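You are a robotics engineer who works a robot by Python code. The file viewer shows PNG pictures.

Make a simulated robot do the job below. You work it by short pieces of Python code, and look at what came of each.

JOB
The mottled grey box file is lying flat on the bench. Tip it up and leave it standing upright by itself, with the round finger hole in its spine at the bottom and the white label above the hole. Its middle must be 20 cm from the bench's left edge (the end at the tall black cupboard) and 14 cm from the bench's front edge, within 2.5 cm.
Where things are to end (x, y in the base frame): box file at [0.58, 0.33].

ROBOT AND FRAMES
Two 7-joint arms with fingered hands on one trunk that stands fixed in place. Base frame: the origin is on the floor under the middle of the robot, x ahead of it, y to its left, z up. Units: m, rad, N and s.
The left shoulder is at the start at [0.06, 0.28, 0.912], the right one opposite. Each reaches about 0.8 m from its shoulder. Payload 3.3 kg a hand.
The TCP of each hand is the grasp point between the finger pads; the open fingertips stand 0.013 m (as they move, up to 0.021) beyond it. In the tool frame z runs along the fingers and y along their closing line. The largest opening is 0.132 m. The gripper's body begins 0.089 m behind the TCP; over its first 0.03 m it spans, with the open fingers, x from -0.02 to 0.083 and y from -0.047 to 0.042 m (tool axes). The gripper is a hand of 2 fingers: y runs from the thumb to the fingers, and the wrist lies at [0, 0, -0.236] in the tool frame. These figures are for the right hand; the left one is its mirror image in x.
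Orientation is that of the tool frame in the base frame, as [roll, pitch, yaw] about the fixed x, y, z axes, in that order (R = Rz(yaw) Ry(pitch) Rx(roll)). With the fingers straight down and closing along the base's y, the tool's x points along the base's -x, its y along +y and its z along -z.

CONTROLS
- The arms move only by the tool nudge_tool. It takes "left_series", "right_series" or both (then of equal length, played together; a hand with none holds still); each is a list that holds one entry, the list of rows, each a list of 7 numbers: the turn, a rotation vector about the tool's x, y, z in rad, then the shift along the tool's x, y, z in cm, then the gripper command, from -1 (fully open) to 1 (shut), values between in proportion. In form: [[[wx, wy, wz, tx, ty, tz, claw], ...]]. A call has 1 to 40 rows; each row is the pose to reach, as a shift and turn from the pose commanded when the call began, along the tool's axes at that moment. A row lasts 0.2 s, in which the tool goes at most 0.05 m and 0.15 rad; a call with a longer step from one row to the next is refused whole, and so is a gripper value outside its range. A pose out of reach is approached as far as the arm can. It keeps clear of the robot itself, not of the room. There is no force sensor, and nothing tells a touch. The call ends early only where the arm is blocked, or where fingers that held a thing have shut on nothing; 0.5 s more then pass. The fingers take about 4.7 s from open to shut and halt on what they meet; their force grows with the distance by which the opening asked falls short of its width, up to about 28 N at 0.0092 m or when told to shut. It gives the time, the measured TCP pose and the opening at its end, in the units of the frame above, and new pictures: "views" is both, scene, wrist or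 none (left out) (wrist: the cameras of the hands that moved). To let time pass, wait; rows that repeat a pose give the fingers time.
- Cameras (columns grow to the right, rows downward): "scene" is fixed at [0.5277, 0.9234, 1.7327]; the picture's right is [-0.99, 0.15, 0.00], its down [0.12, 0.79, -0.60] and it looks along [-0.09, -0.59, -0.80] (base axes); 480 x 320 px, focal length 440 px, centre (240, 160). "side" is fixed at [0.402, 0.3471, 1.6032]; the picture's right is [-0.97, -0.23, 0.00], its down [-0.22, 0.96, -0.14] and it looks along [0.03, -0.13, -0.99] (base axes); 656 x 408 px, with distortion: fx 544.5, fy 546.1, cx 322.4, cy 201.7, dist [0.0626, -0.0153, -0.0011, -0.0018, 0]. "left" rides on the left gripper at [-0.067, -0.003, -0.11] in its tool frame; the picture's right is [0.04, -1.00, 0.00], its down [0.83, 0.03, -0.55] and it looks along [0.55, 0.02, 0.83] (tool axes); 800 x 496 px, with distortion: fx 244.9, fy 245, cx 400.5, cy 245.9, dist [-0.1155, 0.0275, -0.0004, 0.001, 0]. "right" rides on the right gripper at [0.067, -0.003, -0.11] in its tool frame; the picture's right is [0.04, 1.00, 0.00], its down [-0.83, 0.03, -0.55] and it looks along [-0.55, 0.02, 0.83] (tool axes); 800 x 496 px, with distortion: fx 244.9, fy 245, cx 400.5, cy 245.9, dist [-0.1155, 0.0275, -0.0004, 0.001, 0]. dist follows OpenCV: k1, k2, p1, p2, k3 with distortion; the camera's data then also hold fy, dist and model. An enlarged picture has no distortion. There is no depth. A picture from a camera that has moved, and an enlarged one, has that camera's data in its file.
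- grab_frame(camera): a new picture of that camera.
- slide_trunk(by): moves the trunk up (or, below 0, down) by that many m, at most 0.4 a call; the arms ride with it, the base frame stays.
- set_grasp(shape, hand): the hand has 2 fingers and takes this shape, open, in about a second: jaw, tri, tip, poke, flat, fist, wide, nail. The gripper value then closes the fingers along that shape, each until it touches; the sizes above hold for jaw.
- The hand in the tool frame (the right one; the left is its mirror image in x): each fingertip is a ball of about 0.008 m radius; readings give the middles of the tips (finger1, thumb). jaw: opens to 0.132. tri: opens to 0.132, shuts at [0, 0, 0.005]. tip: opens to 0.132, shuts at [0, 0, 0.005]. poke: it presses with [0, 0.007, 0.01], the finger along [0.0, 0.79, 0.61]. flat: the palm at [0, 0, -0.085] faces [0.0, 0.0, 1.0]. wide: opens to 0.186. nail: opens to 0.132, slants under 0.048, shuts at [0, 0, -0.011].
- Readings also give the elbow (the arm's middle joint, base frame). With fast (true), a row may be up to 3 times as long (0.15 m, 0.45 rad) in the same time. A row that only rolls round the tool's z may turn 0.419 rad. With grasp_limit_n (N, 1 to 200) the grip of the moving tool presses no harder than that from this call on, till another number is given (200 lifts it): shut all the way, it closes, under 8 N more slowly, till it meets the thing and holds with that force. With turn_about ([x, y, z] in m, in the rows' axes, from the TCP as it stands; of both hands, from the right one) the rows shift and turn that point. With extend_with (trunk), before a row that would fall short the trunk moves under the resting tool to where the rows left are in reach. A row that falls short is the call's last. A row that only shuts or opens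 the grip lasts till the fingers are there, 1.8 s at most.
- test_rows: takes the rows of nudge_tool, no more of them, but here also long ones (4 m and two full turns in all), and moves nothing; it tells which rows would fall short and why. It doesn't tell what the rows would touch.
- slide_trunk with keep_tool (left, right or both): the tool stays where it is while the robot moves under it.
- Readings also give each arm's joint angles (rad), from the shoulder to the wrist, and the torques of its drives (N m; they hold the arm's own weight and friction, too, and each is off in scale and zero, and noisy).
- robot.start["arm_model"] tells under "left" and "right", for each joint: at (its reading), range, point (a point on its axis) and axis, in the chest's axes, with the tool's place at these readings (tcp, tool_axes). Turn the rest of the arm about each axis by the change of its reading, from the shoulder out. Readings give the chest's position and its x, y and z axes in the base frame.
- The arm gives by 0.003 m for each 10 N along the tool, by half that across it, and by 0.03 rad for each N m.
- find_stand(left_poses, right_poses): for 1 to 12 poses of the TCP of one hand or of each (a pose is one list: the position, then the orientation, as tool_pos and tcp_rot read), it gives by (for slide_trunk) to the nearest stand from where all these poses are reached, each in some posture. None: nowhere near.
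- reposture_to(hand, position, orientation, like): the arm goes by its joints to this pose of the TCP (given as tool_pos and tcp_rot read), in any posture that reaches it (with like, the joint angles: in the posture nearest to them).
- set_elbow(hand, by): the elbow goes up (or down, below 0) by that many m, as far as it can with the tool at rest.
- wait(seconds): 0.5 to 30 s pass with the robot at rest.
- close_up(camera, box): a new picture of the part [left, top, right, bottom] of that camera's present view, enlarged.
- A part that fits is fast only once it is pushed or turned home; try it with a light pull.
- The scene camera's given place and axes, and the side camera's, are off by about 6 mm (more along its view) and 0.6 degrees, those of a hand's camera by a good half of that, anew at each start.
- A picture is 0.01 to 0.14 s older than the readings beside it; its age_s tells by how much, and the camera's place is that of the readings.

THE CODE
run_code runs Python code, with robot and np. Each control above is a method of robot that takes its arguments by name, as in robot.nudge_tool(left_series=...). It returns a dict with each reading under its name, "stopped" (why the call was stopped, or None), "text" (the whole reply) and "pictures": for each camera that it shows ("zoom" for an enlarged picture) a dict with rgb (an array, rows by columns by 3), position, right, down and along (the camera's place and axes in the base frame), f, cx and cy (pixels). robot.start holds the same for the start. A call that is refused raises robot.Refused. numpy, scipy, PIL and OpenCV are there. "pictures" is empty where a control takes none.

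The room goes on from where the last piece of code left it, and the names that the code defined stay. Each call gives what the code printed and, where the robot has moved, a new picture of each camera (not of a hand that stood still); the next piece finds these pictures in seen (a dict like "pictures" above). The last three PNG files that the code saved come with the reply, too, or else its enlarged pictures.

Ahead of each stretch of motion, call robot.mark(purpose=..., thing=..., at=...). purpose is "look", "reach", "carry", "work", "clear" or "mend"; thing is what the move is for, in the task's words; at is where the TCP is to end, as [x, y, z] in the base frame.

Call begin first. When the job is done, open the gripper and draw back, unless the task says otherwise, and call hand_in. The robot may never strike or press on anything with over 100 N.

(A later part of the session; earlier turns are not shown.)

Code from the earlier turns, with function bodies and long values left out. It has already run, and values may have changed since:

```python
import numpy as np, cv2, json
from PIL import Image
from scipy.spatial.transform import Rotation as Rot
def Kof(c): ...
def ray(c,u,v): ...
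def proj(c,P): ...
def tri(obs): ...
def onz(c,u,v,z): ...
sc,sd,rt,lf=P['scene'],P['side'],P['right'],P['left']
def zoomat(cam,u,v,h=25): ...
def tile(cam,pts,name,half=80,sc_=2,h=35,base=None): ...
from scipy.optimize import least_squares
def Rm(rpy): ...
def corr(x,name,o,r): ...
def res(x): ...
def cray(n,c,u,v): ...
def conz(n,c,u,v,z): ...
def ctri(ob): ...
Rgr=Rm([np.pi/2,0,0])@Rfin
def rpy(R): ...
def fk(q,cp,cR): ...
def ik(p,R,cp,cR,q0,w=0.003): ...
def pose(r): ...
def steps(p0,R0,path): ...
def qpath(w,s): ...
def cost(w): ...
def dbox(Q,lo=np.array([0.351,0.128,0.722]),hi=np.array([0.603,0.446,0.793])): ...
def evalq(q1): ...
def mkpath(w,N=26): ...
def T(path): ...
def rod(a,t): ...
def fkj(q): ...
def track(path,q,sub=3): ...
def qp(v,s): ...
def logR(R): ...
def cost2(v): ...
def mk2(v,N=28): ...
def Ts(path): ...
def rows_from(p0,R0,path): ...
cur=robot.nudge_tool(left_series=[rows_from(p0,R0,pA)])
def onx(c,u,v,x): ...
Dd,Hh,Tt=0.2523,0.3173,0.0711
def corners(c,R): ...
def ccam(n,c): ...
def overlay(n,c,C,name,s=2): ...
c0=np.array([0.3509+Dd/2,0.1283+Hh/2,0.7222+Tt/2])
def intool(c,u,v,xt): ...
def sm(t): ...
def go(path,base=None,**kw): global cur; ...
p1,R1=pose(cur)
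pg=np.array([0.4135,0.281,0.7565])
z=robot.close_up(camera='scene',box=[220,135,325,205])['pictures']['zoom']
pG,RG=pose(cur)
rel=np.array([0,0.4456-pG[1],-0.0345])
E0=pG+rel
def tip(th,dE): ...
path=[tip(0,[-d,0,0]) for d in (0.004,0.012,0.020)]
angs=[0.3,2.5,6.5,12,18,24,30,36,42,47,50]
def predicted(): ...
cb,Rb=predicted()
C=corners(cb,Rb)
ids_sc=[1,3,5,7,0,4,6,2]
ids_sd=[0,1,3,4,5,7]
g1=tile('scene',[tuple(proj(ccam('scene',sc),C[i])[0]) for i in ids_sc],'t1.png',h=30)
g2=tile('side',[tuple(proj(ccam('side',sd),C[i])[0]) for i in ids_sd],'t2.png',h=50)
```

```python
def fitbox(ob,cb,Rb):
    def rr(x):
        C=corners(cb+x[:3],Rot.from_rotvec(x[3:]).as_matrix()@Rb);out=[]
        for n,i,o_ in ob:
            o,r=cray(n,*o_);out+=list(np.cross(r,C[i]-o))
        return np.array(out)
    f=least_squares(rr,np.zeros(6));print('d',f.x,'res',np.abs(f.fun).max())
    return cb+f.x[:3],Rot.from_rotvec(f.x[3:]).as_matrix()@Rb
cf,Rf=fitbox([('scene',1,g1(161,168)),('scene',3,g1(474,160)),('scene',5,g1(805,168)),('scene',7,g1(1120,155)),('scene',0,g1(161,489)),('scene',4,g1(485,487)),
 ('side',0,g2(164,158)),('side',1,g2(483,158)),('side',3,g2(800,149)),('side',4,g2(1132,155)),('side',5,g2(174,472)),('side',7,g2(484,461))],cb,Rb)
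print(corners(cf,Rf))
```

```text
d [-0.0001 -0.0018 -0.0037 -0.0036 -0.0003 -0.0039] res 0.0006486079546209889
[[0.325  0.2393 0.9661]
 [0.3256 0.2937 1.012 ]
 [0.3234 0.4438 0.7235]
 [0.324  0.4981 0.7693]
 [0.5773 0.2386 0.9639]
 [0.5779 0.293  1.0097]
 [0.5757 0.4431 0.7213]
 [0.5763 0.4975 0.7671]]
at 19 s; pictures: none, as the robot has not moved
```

```python
pc_,Rc_=pose(cur)
N=15;path=[]
for i in range(1,N+1):
    t=i/N
    u=min(1,i/10);th=np.radians(50+40*sm(u))
    p,R,g=tip(th,[0,0,0.005+0.010*min(1,i/3)])
    p[1]=pc_[1]+(0.328-pc_[1])*sm(min(1,i/13))
    p[0]=pc_[0]+(0.516-pc_[0])*sm(np.clip((i-4)/11,0,1))
    path.append((p,R,1))
    Rr=R@RG.T;C=corners(p+Rr@(c0-pG),Rr);print(p,round(np.degrees(th)),C.min(0),C.max(0))
print(steps(pc_,Rc_,path))
t=robot.test_rows(left_series=[rows_from(pc_,Rc_,path)])['text'];print(t)
assert t.startswith('every')
robot.mark(purpose="carry",thing="box file",at=[0.516,0.328,0.886])
go(path)
```

```text
[0.3883 0.3649 0.8787] 51 [0.3242 0.2419 0.7297] [0.5773 0.4968 1.022 ]
[0.3883 0.3631 0.8859] 54 [0.3242 0.2455 0.733 ] [0.5773 0.4894 1.0325]
[0.3883 0.3604 0.8941] 59 [0.3242 0.2513 0.7363] [0.5773 0.4777 1.0449]
[0.3883 0.357  0.8986] 64 [0.3242 0.2591 0.7363] [0.5773 0.4624 1.0534]
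[0.3913 0.3531 0.9019] 70 [0.3272 0.2684 0.7362] [0.5803 0.4445 1.0593]
[0.3994 0.3489 0.9035] 76 [0.3353 0.2783 0.7361] [0.5884 0.4253 1.0618]
[0.4116 0.3446 0.9033] 81 [0.3475 0.2876 0.7361] [0.6006 0.4065 1.0611]
[0.4267 0.3404 0.9021] 86 [0.3626 0.295  0.7361] [0.6157 0.3899 1.0582]
[0.4435 0.3365 0.9006] 89 [0.3794 0.2991 0.736 ] [0.6324 0.3774 1.0552]
[0.4608 0.3331 0.9   ] 90 [0.3967 0.2987 0.736 ] [0.6498 0.3708 1.0539]
[0.4776 0.3304 0.9   ] 90 [0.4135 0.296  0.736 ] [0.6666 0.3681 1.0539]
[0.4927 0.3286 0.9   ] 90 [0.4286 0.2943 0.736 ] [0.6817 0.3664 1.0539]
[0.5049 0.328  0.9   ] 90 [0.4408 0.2936 0.736 ] [0.6938 0.3657 1.0539]
[0.513 0.328 0.9  ] 90 [0.4489 0.2936 0.736 ] [0.702  0.3657 1.0539]
[0.516 0.328 0.9  ] 90 [0.4519 0.2936 0.736 ] [0.705  0.3657 1.0539]
[0.0177 0.1033]
every row is in reach
left fingertips at the last pose, as now bent (base frame): [[0.521, 0.368, 0.901], [0.52, 0.287, 0.902]]
stopped: None
time_s: 22.7
left_tool_pos: [0.5151, 0.3302, 0.9002]
left_tcp_rot: [-0.995, 1.564, -0.998]
left_finger_gap: 0.0643
left_shape: jaw
left_fingertips: [[-0.0004, 0.0385, 0.005], [-0.0003, -0.0417, 0.0041]]
left_joint angles: [-0.119, 0.03, 0.194, 1.89, -0.194, -0.157, 1.665]
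left_joint torques: [8.2, 1.86, -0.1, 9.21, 0.33, 2.19, 0.15]
left_elbow: [0.0104, 0.2971, 0.8813]
left joints allow a turn about the tool's z of: [5.061, -1.396]
chest position: [0.0102, 0.0021, 1.1745]
at 23 s; pictures: scene, left, side
```

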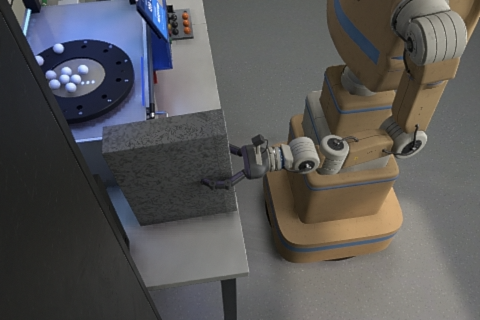

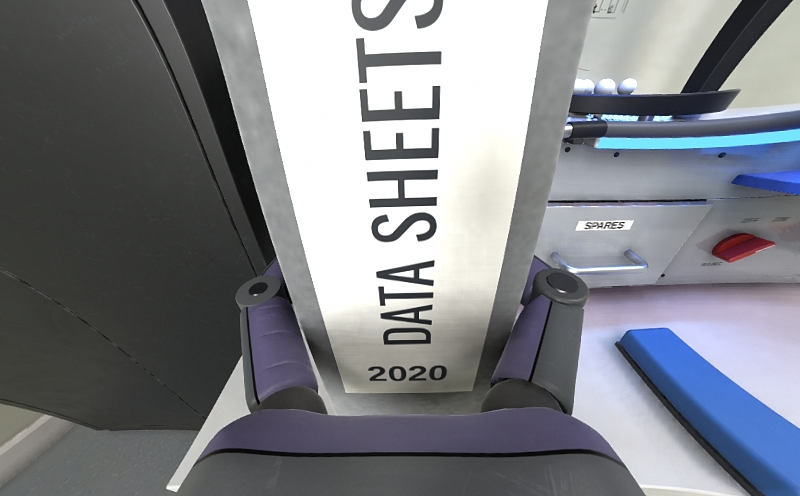

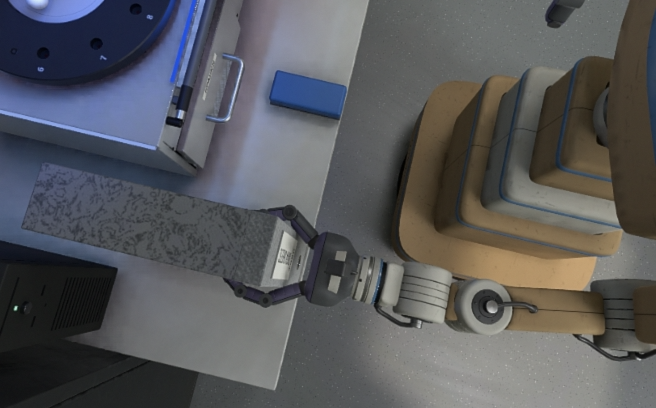

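```python
cb,Rb=predicted();C=corners(cb,Rb);print(C)
ids_sc=[0,1,4,5,3,7];ids_sd=[0,1,4,5]
g1=tile('scene',[tuple(proj(ccam('scene',sc),C[i])[0]) for i in ids_sc],'t1.png',h=30)
g2=tile('side',[tuple(proj(ccam('side',sd),C[i])[0]) for i in ids_sd],'t2.png',h=50)
```

```text
[[0.4509 0.2976 1.0539]
 [0.4513 0.3687 1.0536]
 [0.4515 0.2961 0.7366]
 [0.4519 0.3672 0.7363]
 [0.7032 0.2961 1.0544]
 [0.7036 0.3672 1.0541]
 [0.7038 0.2946 0.7371]
 [0.7042 0.3657 0.7368]]
at 23 s; pictures: t1.png, t2.png
```

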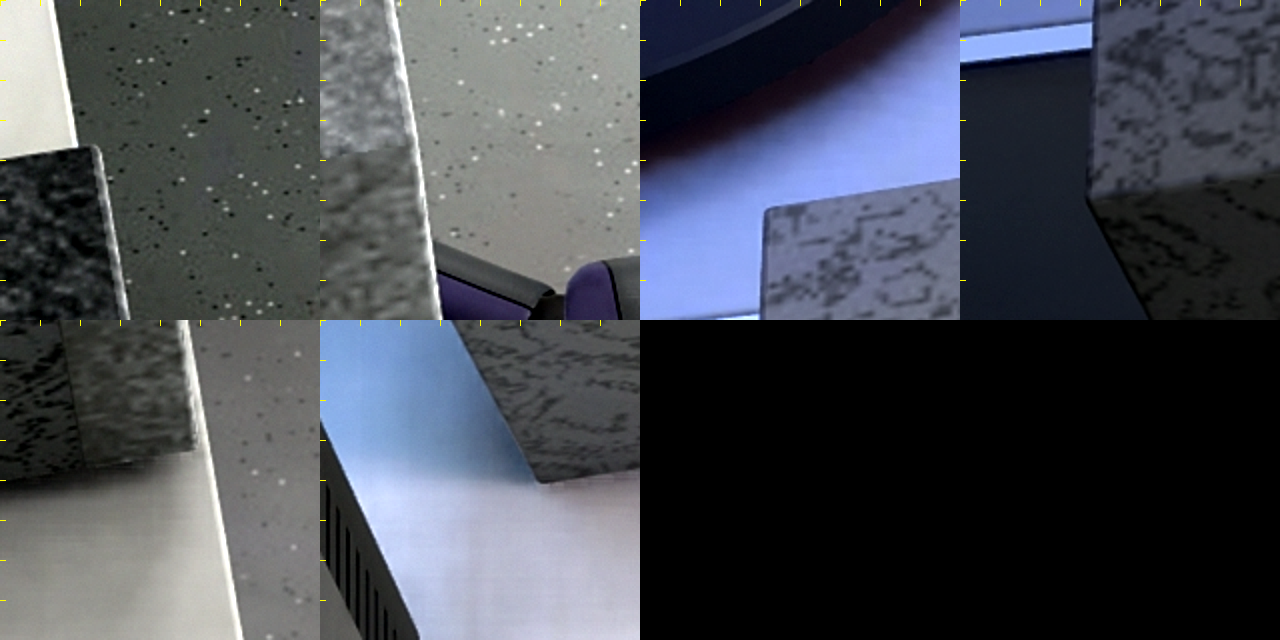

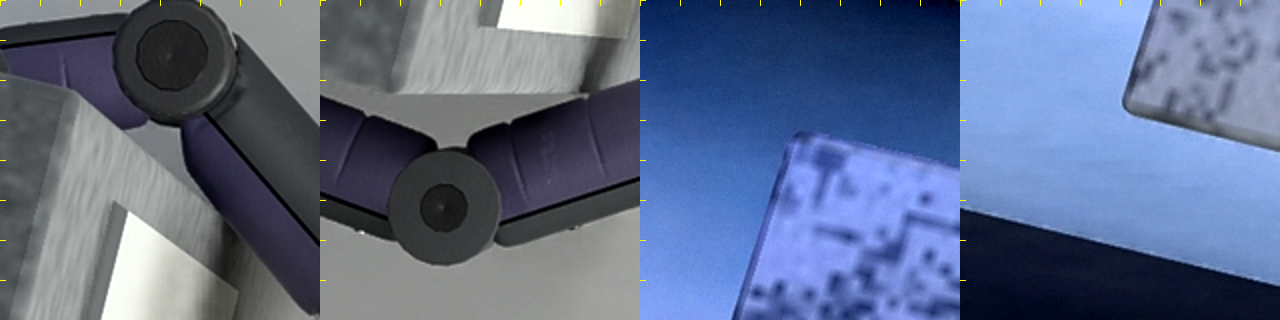

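```python
cf,Rf=fitbox([('scene',0,g1(99,144)),('scene',1,g1(416,146)),('scene',4,g1(764,209)),('scene',5,g1(1086,201)),('scene',3,g1(199,449)),('scene',7,g1(539,485)),
 ('side',0,g2(79,91)),('side',1,g2(394,95)),('side',4,g2(792,129)),('side',5,g2(1119,111))],cb,Rb)
print(cf);print(corners(cf,Rf));print(pose(cur))
```

```text
d [ 0.0004 -0.0058 -0.0077 -0.0034  0.0693  0.0022] res 0.0005987996049481234
[0.578  0.3259 0.8876]
[[0.4627 0.2921 1.0547]
 [0.4629 0.3632 1.0541]
 [0.4413 0.2895 0.7382]
 [0.4415 0.3606 0.7376]
 [0.7144 0.2912 1.0377]
 [0.7146 0.3623 1.0371]
 [0.693  0.2886 0.7212]
 [0.6932 0.3597 0.7206]]
(array([0.5151, 0.3302, 0.9002]), array([[ 0.0037,  0.003 ,  1.    ],
       [-0.0057,  1.    , -0.003 ],
       [-1.    , -0.0057,  0.0037]]))
at 23 s; pictures: none, as the robot has not moved
```

```python
pc_,Rc_=pose(cur)
pe=np.array([0.517,0.331,0.8855]);path=[]
for i in range(1,6):
    s=sm(i/5);path.append((pc_+(pe-pc_)*s,Rot.from_rotvec(np.array([0.006,-0.05,0.002])*s).as_matrix()@Rc_,1))
robot.mark(purpose="carry",thing="box file",at=[float(v) for v in pe])
go(path)
cb=np.array([0.579,0.327,0.7215+Hh/2]);Rb=Rm([-np.pi/2,0,0]);C=corners(cb,Rb)
g1=tile('scene',[tuple(proj(ccam('scene',sc),C[i])[0]) for i in ids_sc],'t1.png',h=30)
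g2=tile('side',[tuple(proj(ccam('side',sd),C[i])[0]) for i in ids_sd],'t2.png',h=50)
```

```text
stopped: None
time_s: 24.0
left_tool_pos: [0.5171, 0.33, 0.889]
left_tcp_rot: [-0.032, 1.512, -0.03]
left_finger_gap: 0.0643
left_shape: jaw
left_fingertips: [[-0.0004, 0.0385, 0.005], [-0.0003, -0.0417, 0.0041]]
left_joint angles: [-0.11, 0.017, 0.188, 1.792, -0.178, -0.016, 1.63]
left_joint torques: [6.34, 0.73, -0.52, 5.89, 0.07, 0.67, 0.02]
left_elbow: [0.0115, 0.2906, 0.8817]
left joints allow a turn about the tool's z of: [5.236, -1.396]
chest position: [0.0092, 0.0017, 1.1747]
at 24 s; pictures: scene, left, side, t1.png, t2.png
```

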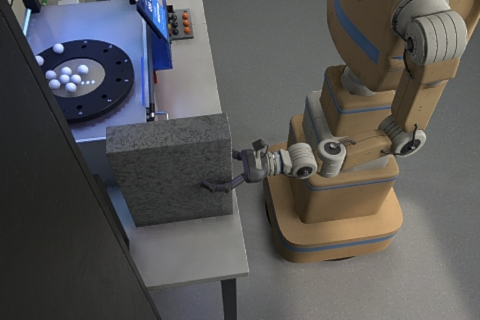

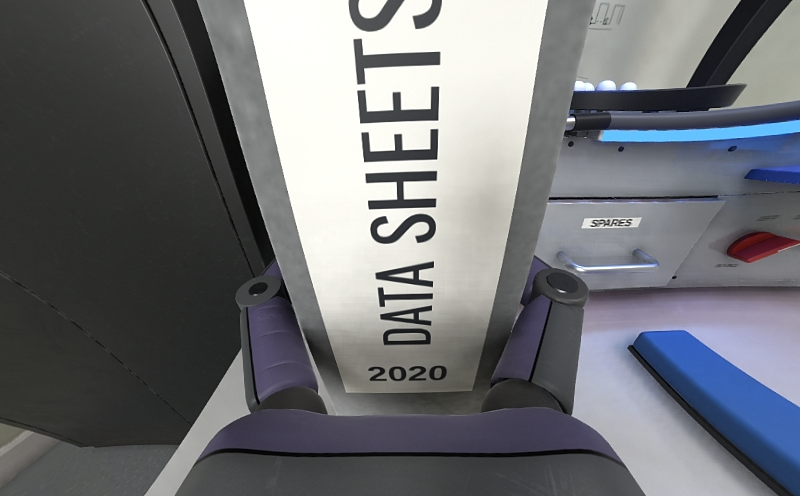

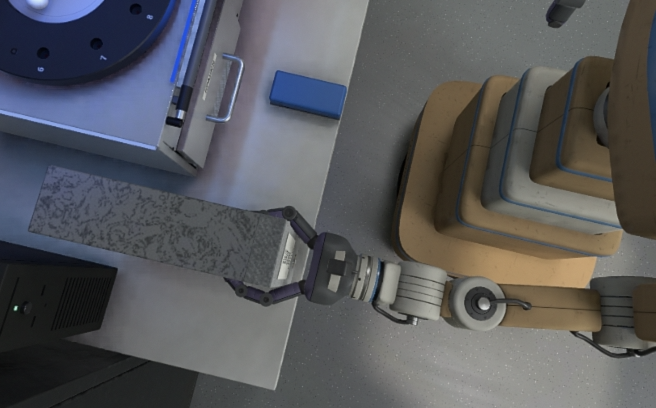

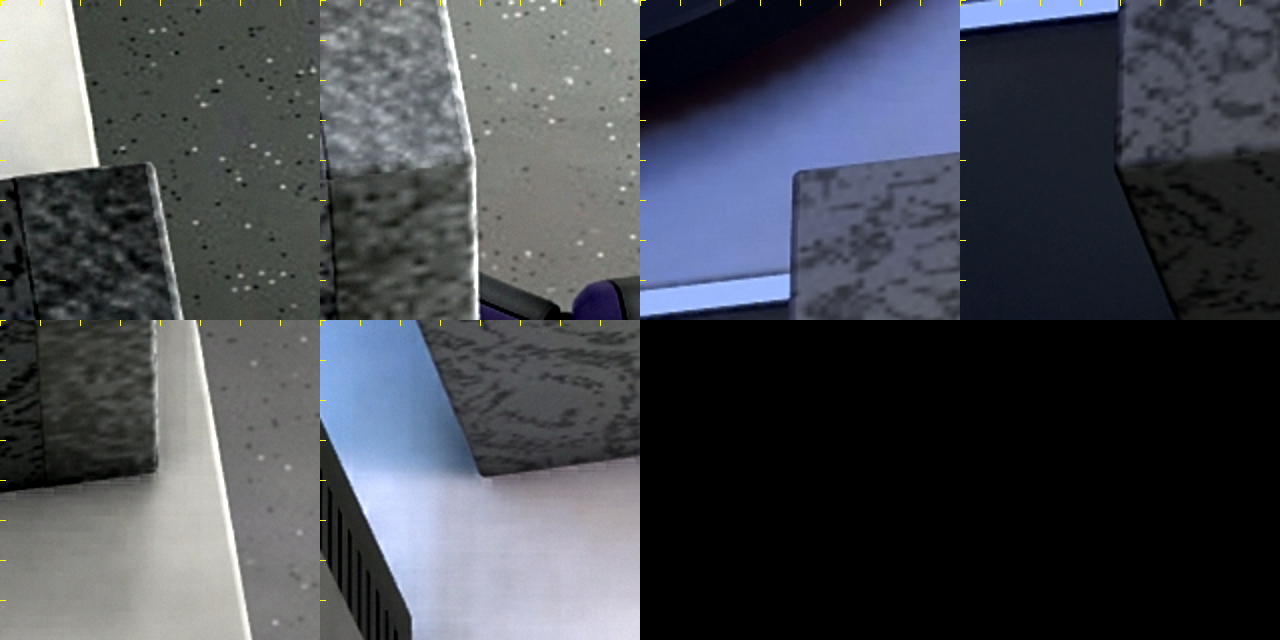

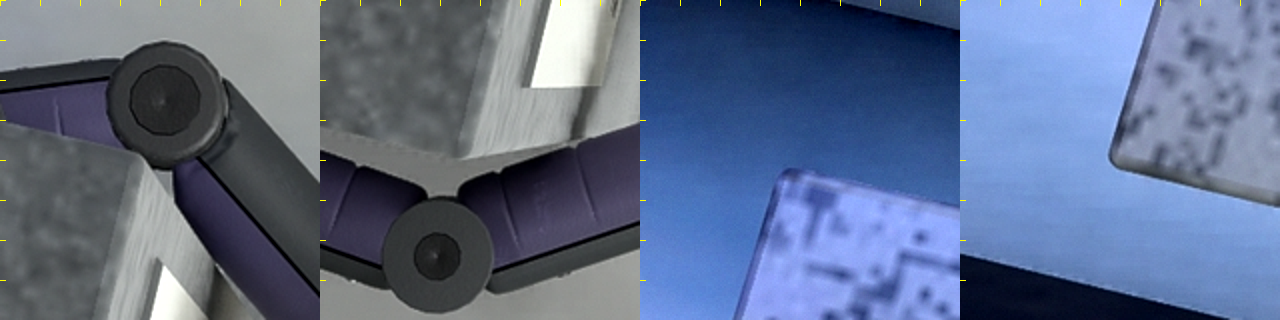

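```python
cf,Rf=fitbox([('scene',0,g1(152,161)),('scene',1,g1(474,162)),('scene',4,g1(792,171)),('scene',5,g1(1114,167)),('scene',3,g1(159,472)),('scene',7,g1(481,478)),
 ('side',0,g2(143,152)),('side',1,g2(462,160)),('side',4,g2(780,166)),('side',5,g2(1106,164))],cb,Rb);print(cf)
pc_,Rc_=pose(cur)
path=[(pc_,Rc_,-0.55)]
N=8
for i in range(1,N+1):
    s=sm(i/N);path.append((pc_+np.array([-0.17,0,0])*s,Rc_,max(-1,-0.55-0.09*i)))
t=robot.test_rows(left_series=[rows_from(pc_,Rc_,path)])['text'];print(t)
assert t.startswith('every') and np.linalg.norm(cf[:2]-[0.58,0.33])<0.01
robot.mark(purpose="clear",thing="box file",at=[float(v) for v in path[-1][0]])
go(path)
g1=tile('scene',[tuple(proj(ccam('scene',sc),C[i])[0]) for i in ids_sc],'t1.png',h=30)
g2=tile('side',[tuple(proj(ccam('side',sd),C[i])[0]) for i in ids_sd],'t2.png',h=50)
```

```text
d [ 0.0011 -0.0006  0.0001 -0.0073  0.0052  0.0035] res 0.0005914217404965269
[0.5801 0.3264 0.8802]
every row is in reach
left fingertips at the last pose, as now bent (base frame): [[0.353, 0.369, 0.888], [0.352, 0.288, 0.888]]
stopped: None
time_s: 27.3
left_tool_pos: [0.3466, 0.3292, 0.8883]
left_tcp_rot: [-0.053, 1.517, -0.049]
left_finger_gap: 0.1314
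left_shape: jaw
left_fingertips: [[-0.0003, 0.0738, 0.0055], [0.0001, -0.0749, 0.0047]]
left_joint angles: [-0.695, -0.042, 0.264, 2.161, -0.216, 0.208, 1.686]
left_joint torques: [-1.21, 0.49, -0.02, 5.62, 0.22, 0.78, 0.02]
left_elbow: [-0.144, 0.2756, 0.9382]
left joints allow a turn about the tool's z of: [4.712, -1.222]
chest position: [0.0095, 0.0006, 1.1749]
at 27 s; pictures: scene, left, side, t1.png, t2.png
```

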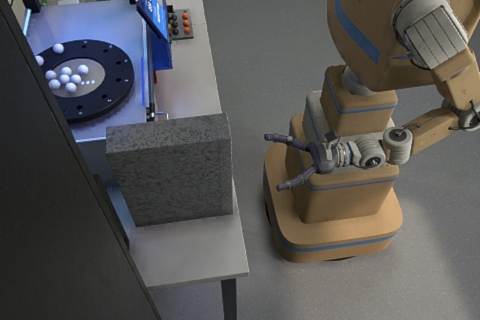

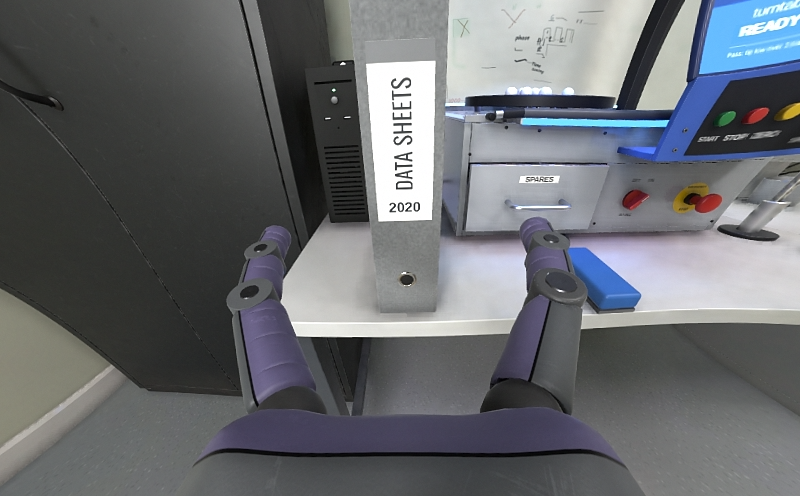

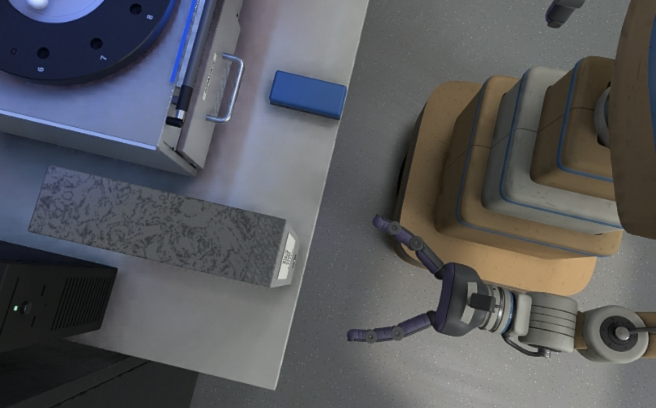

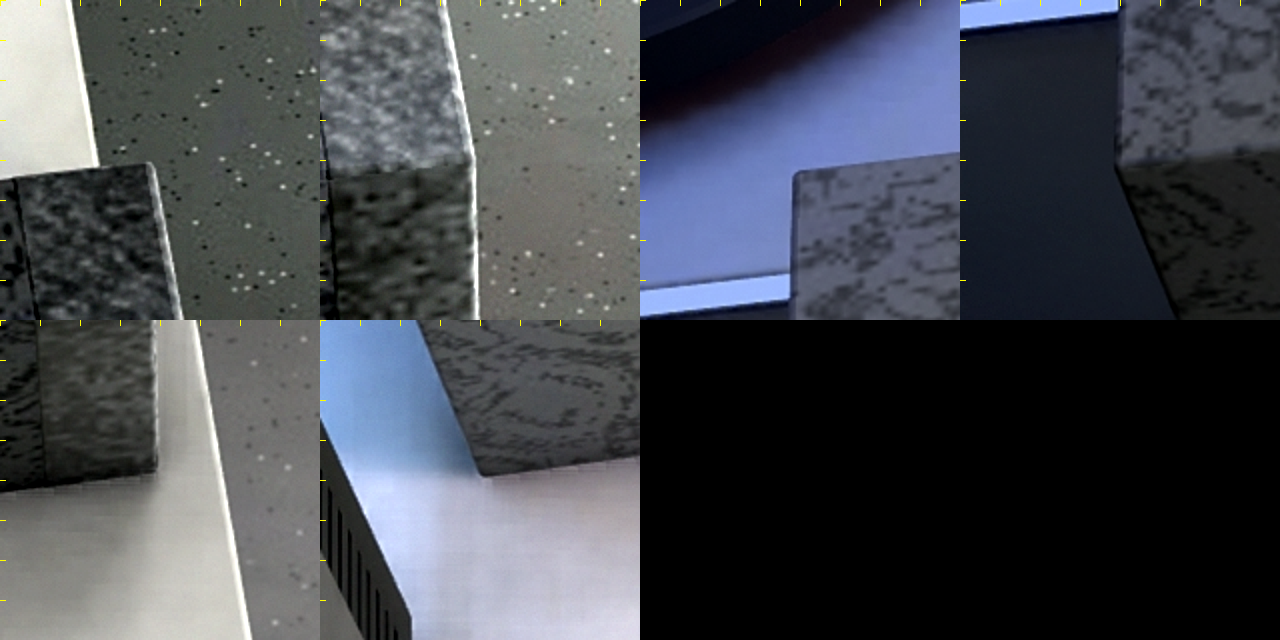

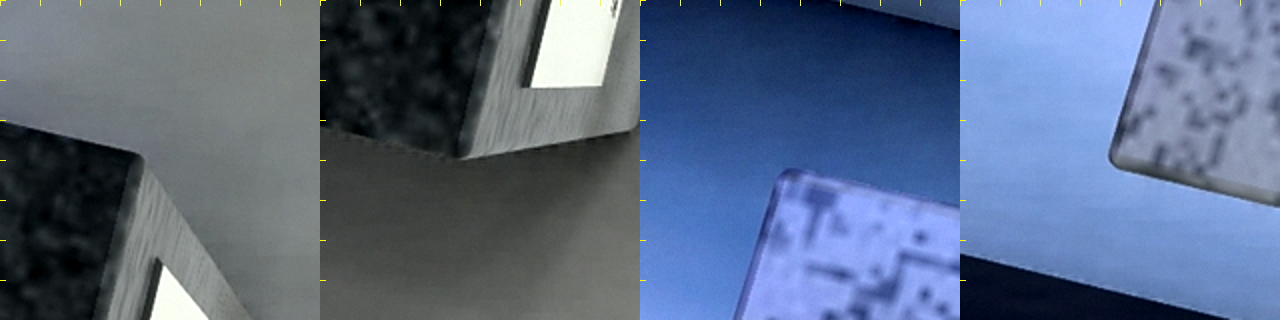

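Request:
hand_in()

```text
Handed in.
```

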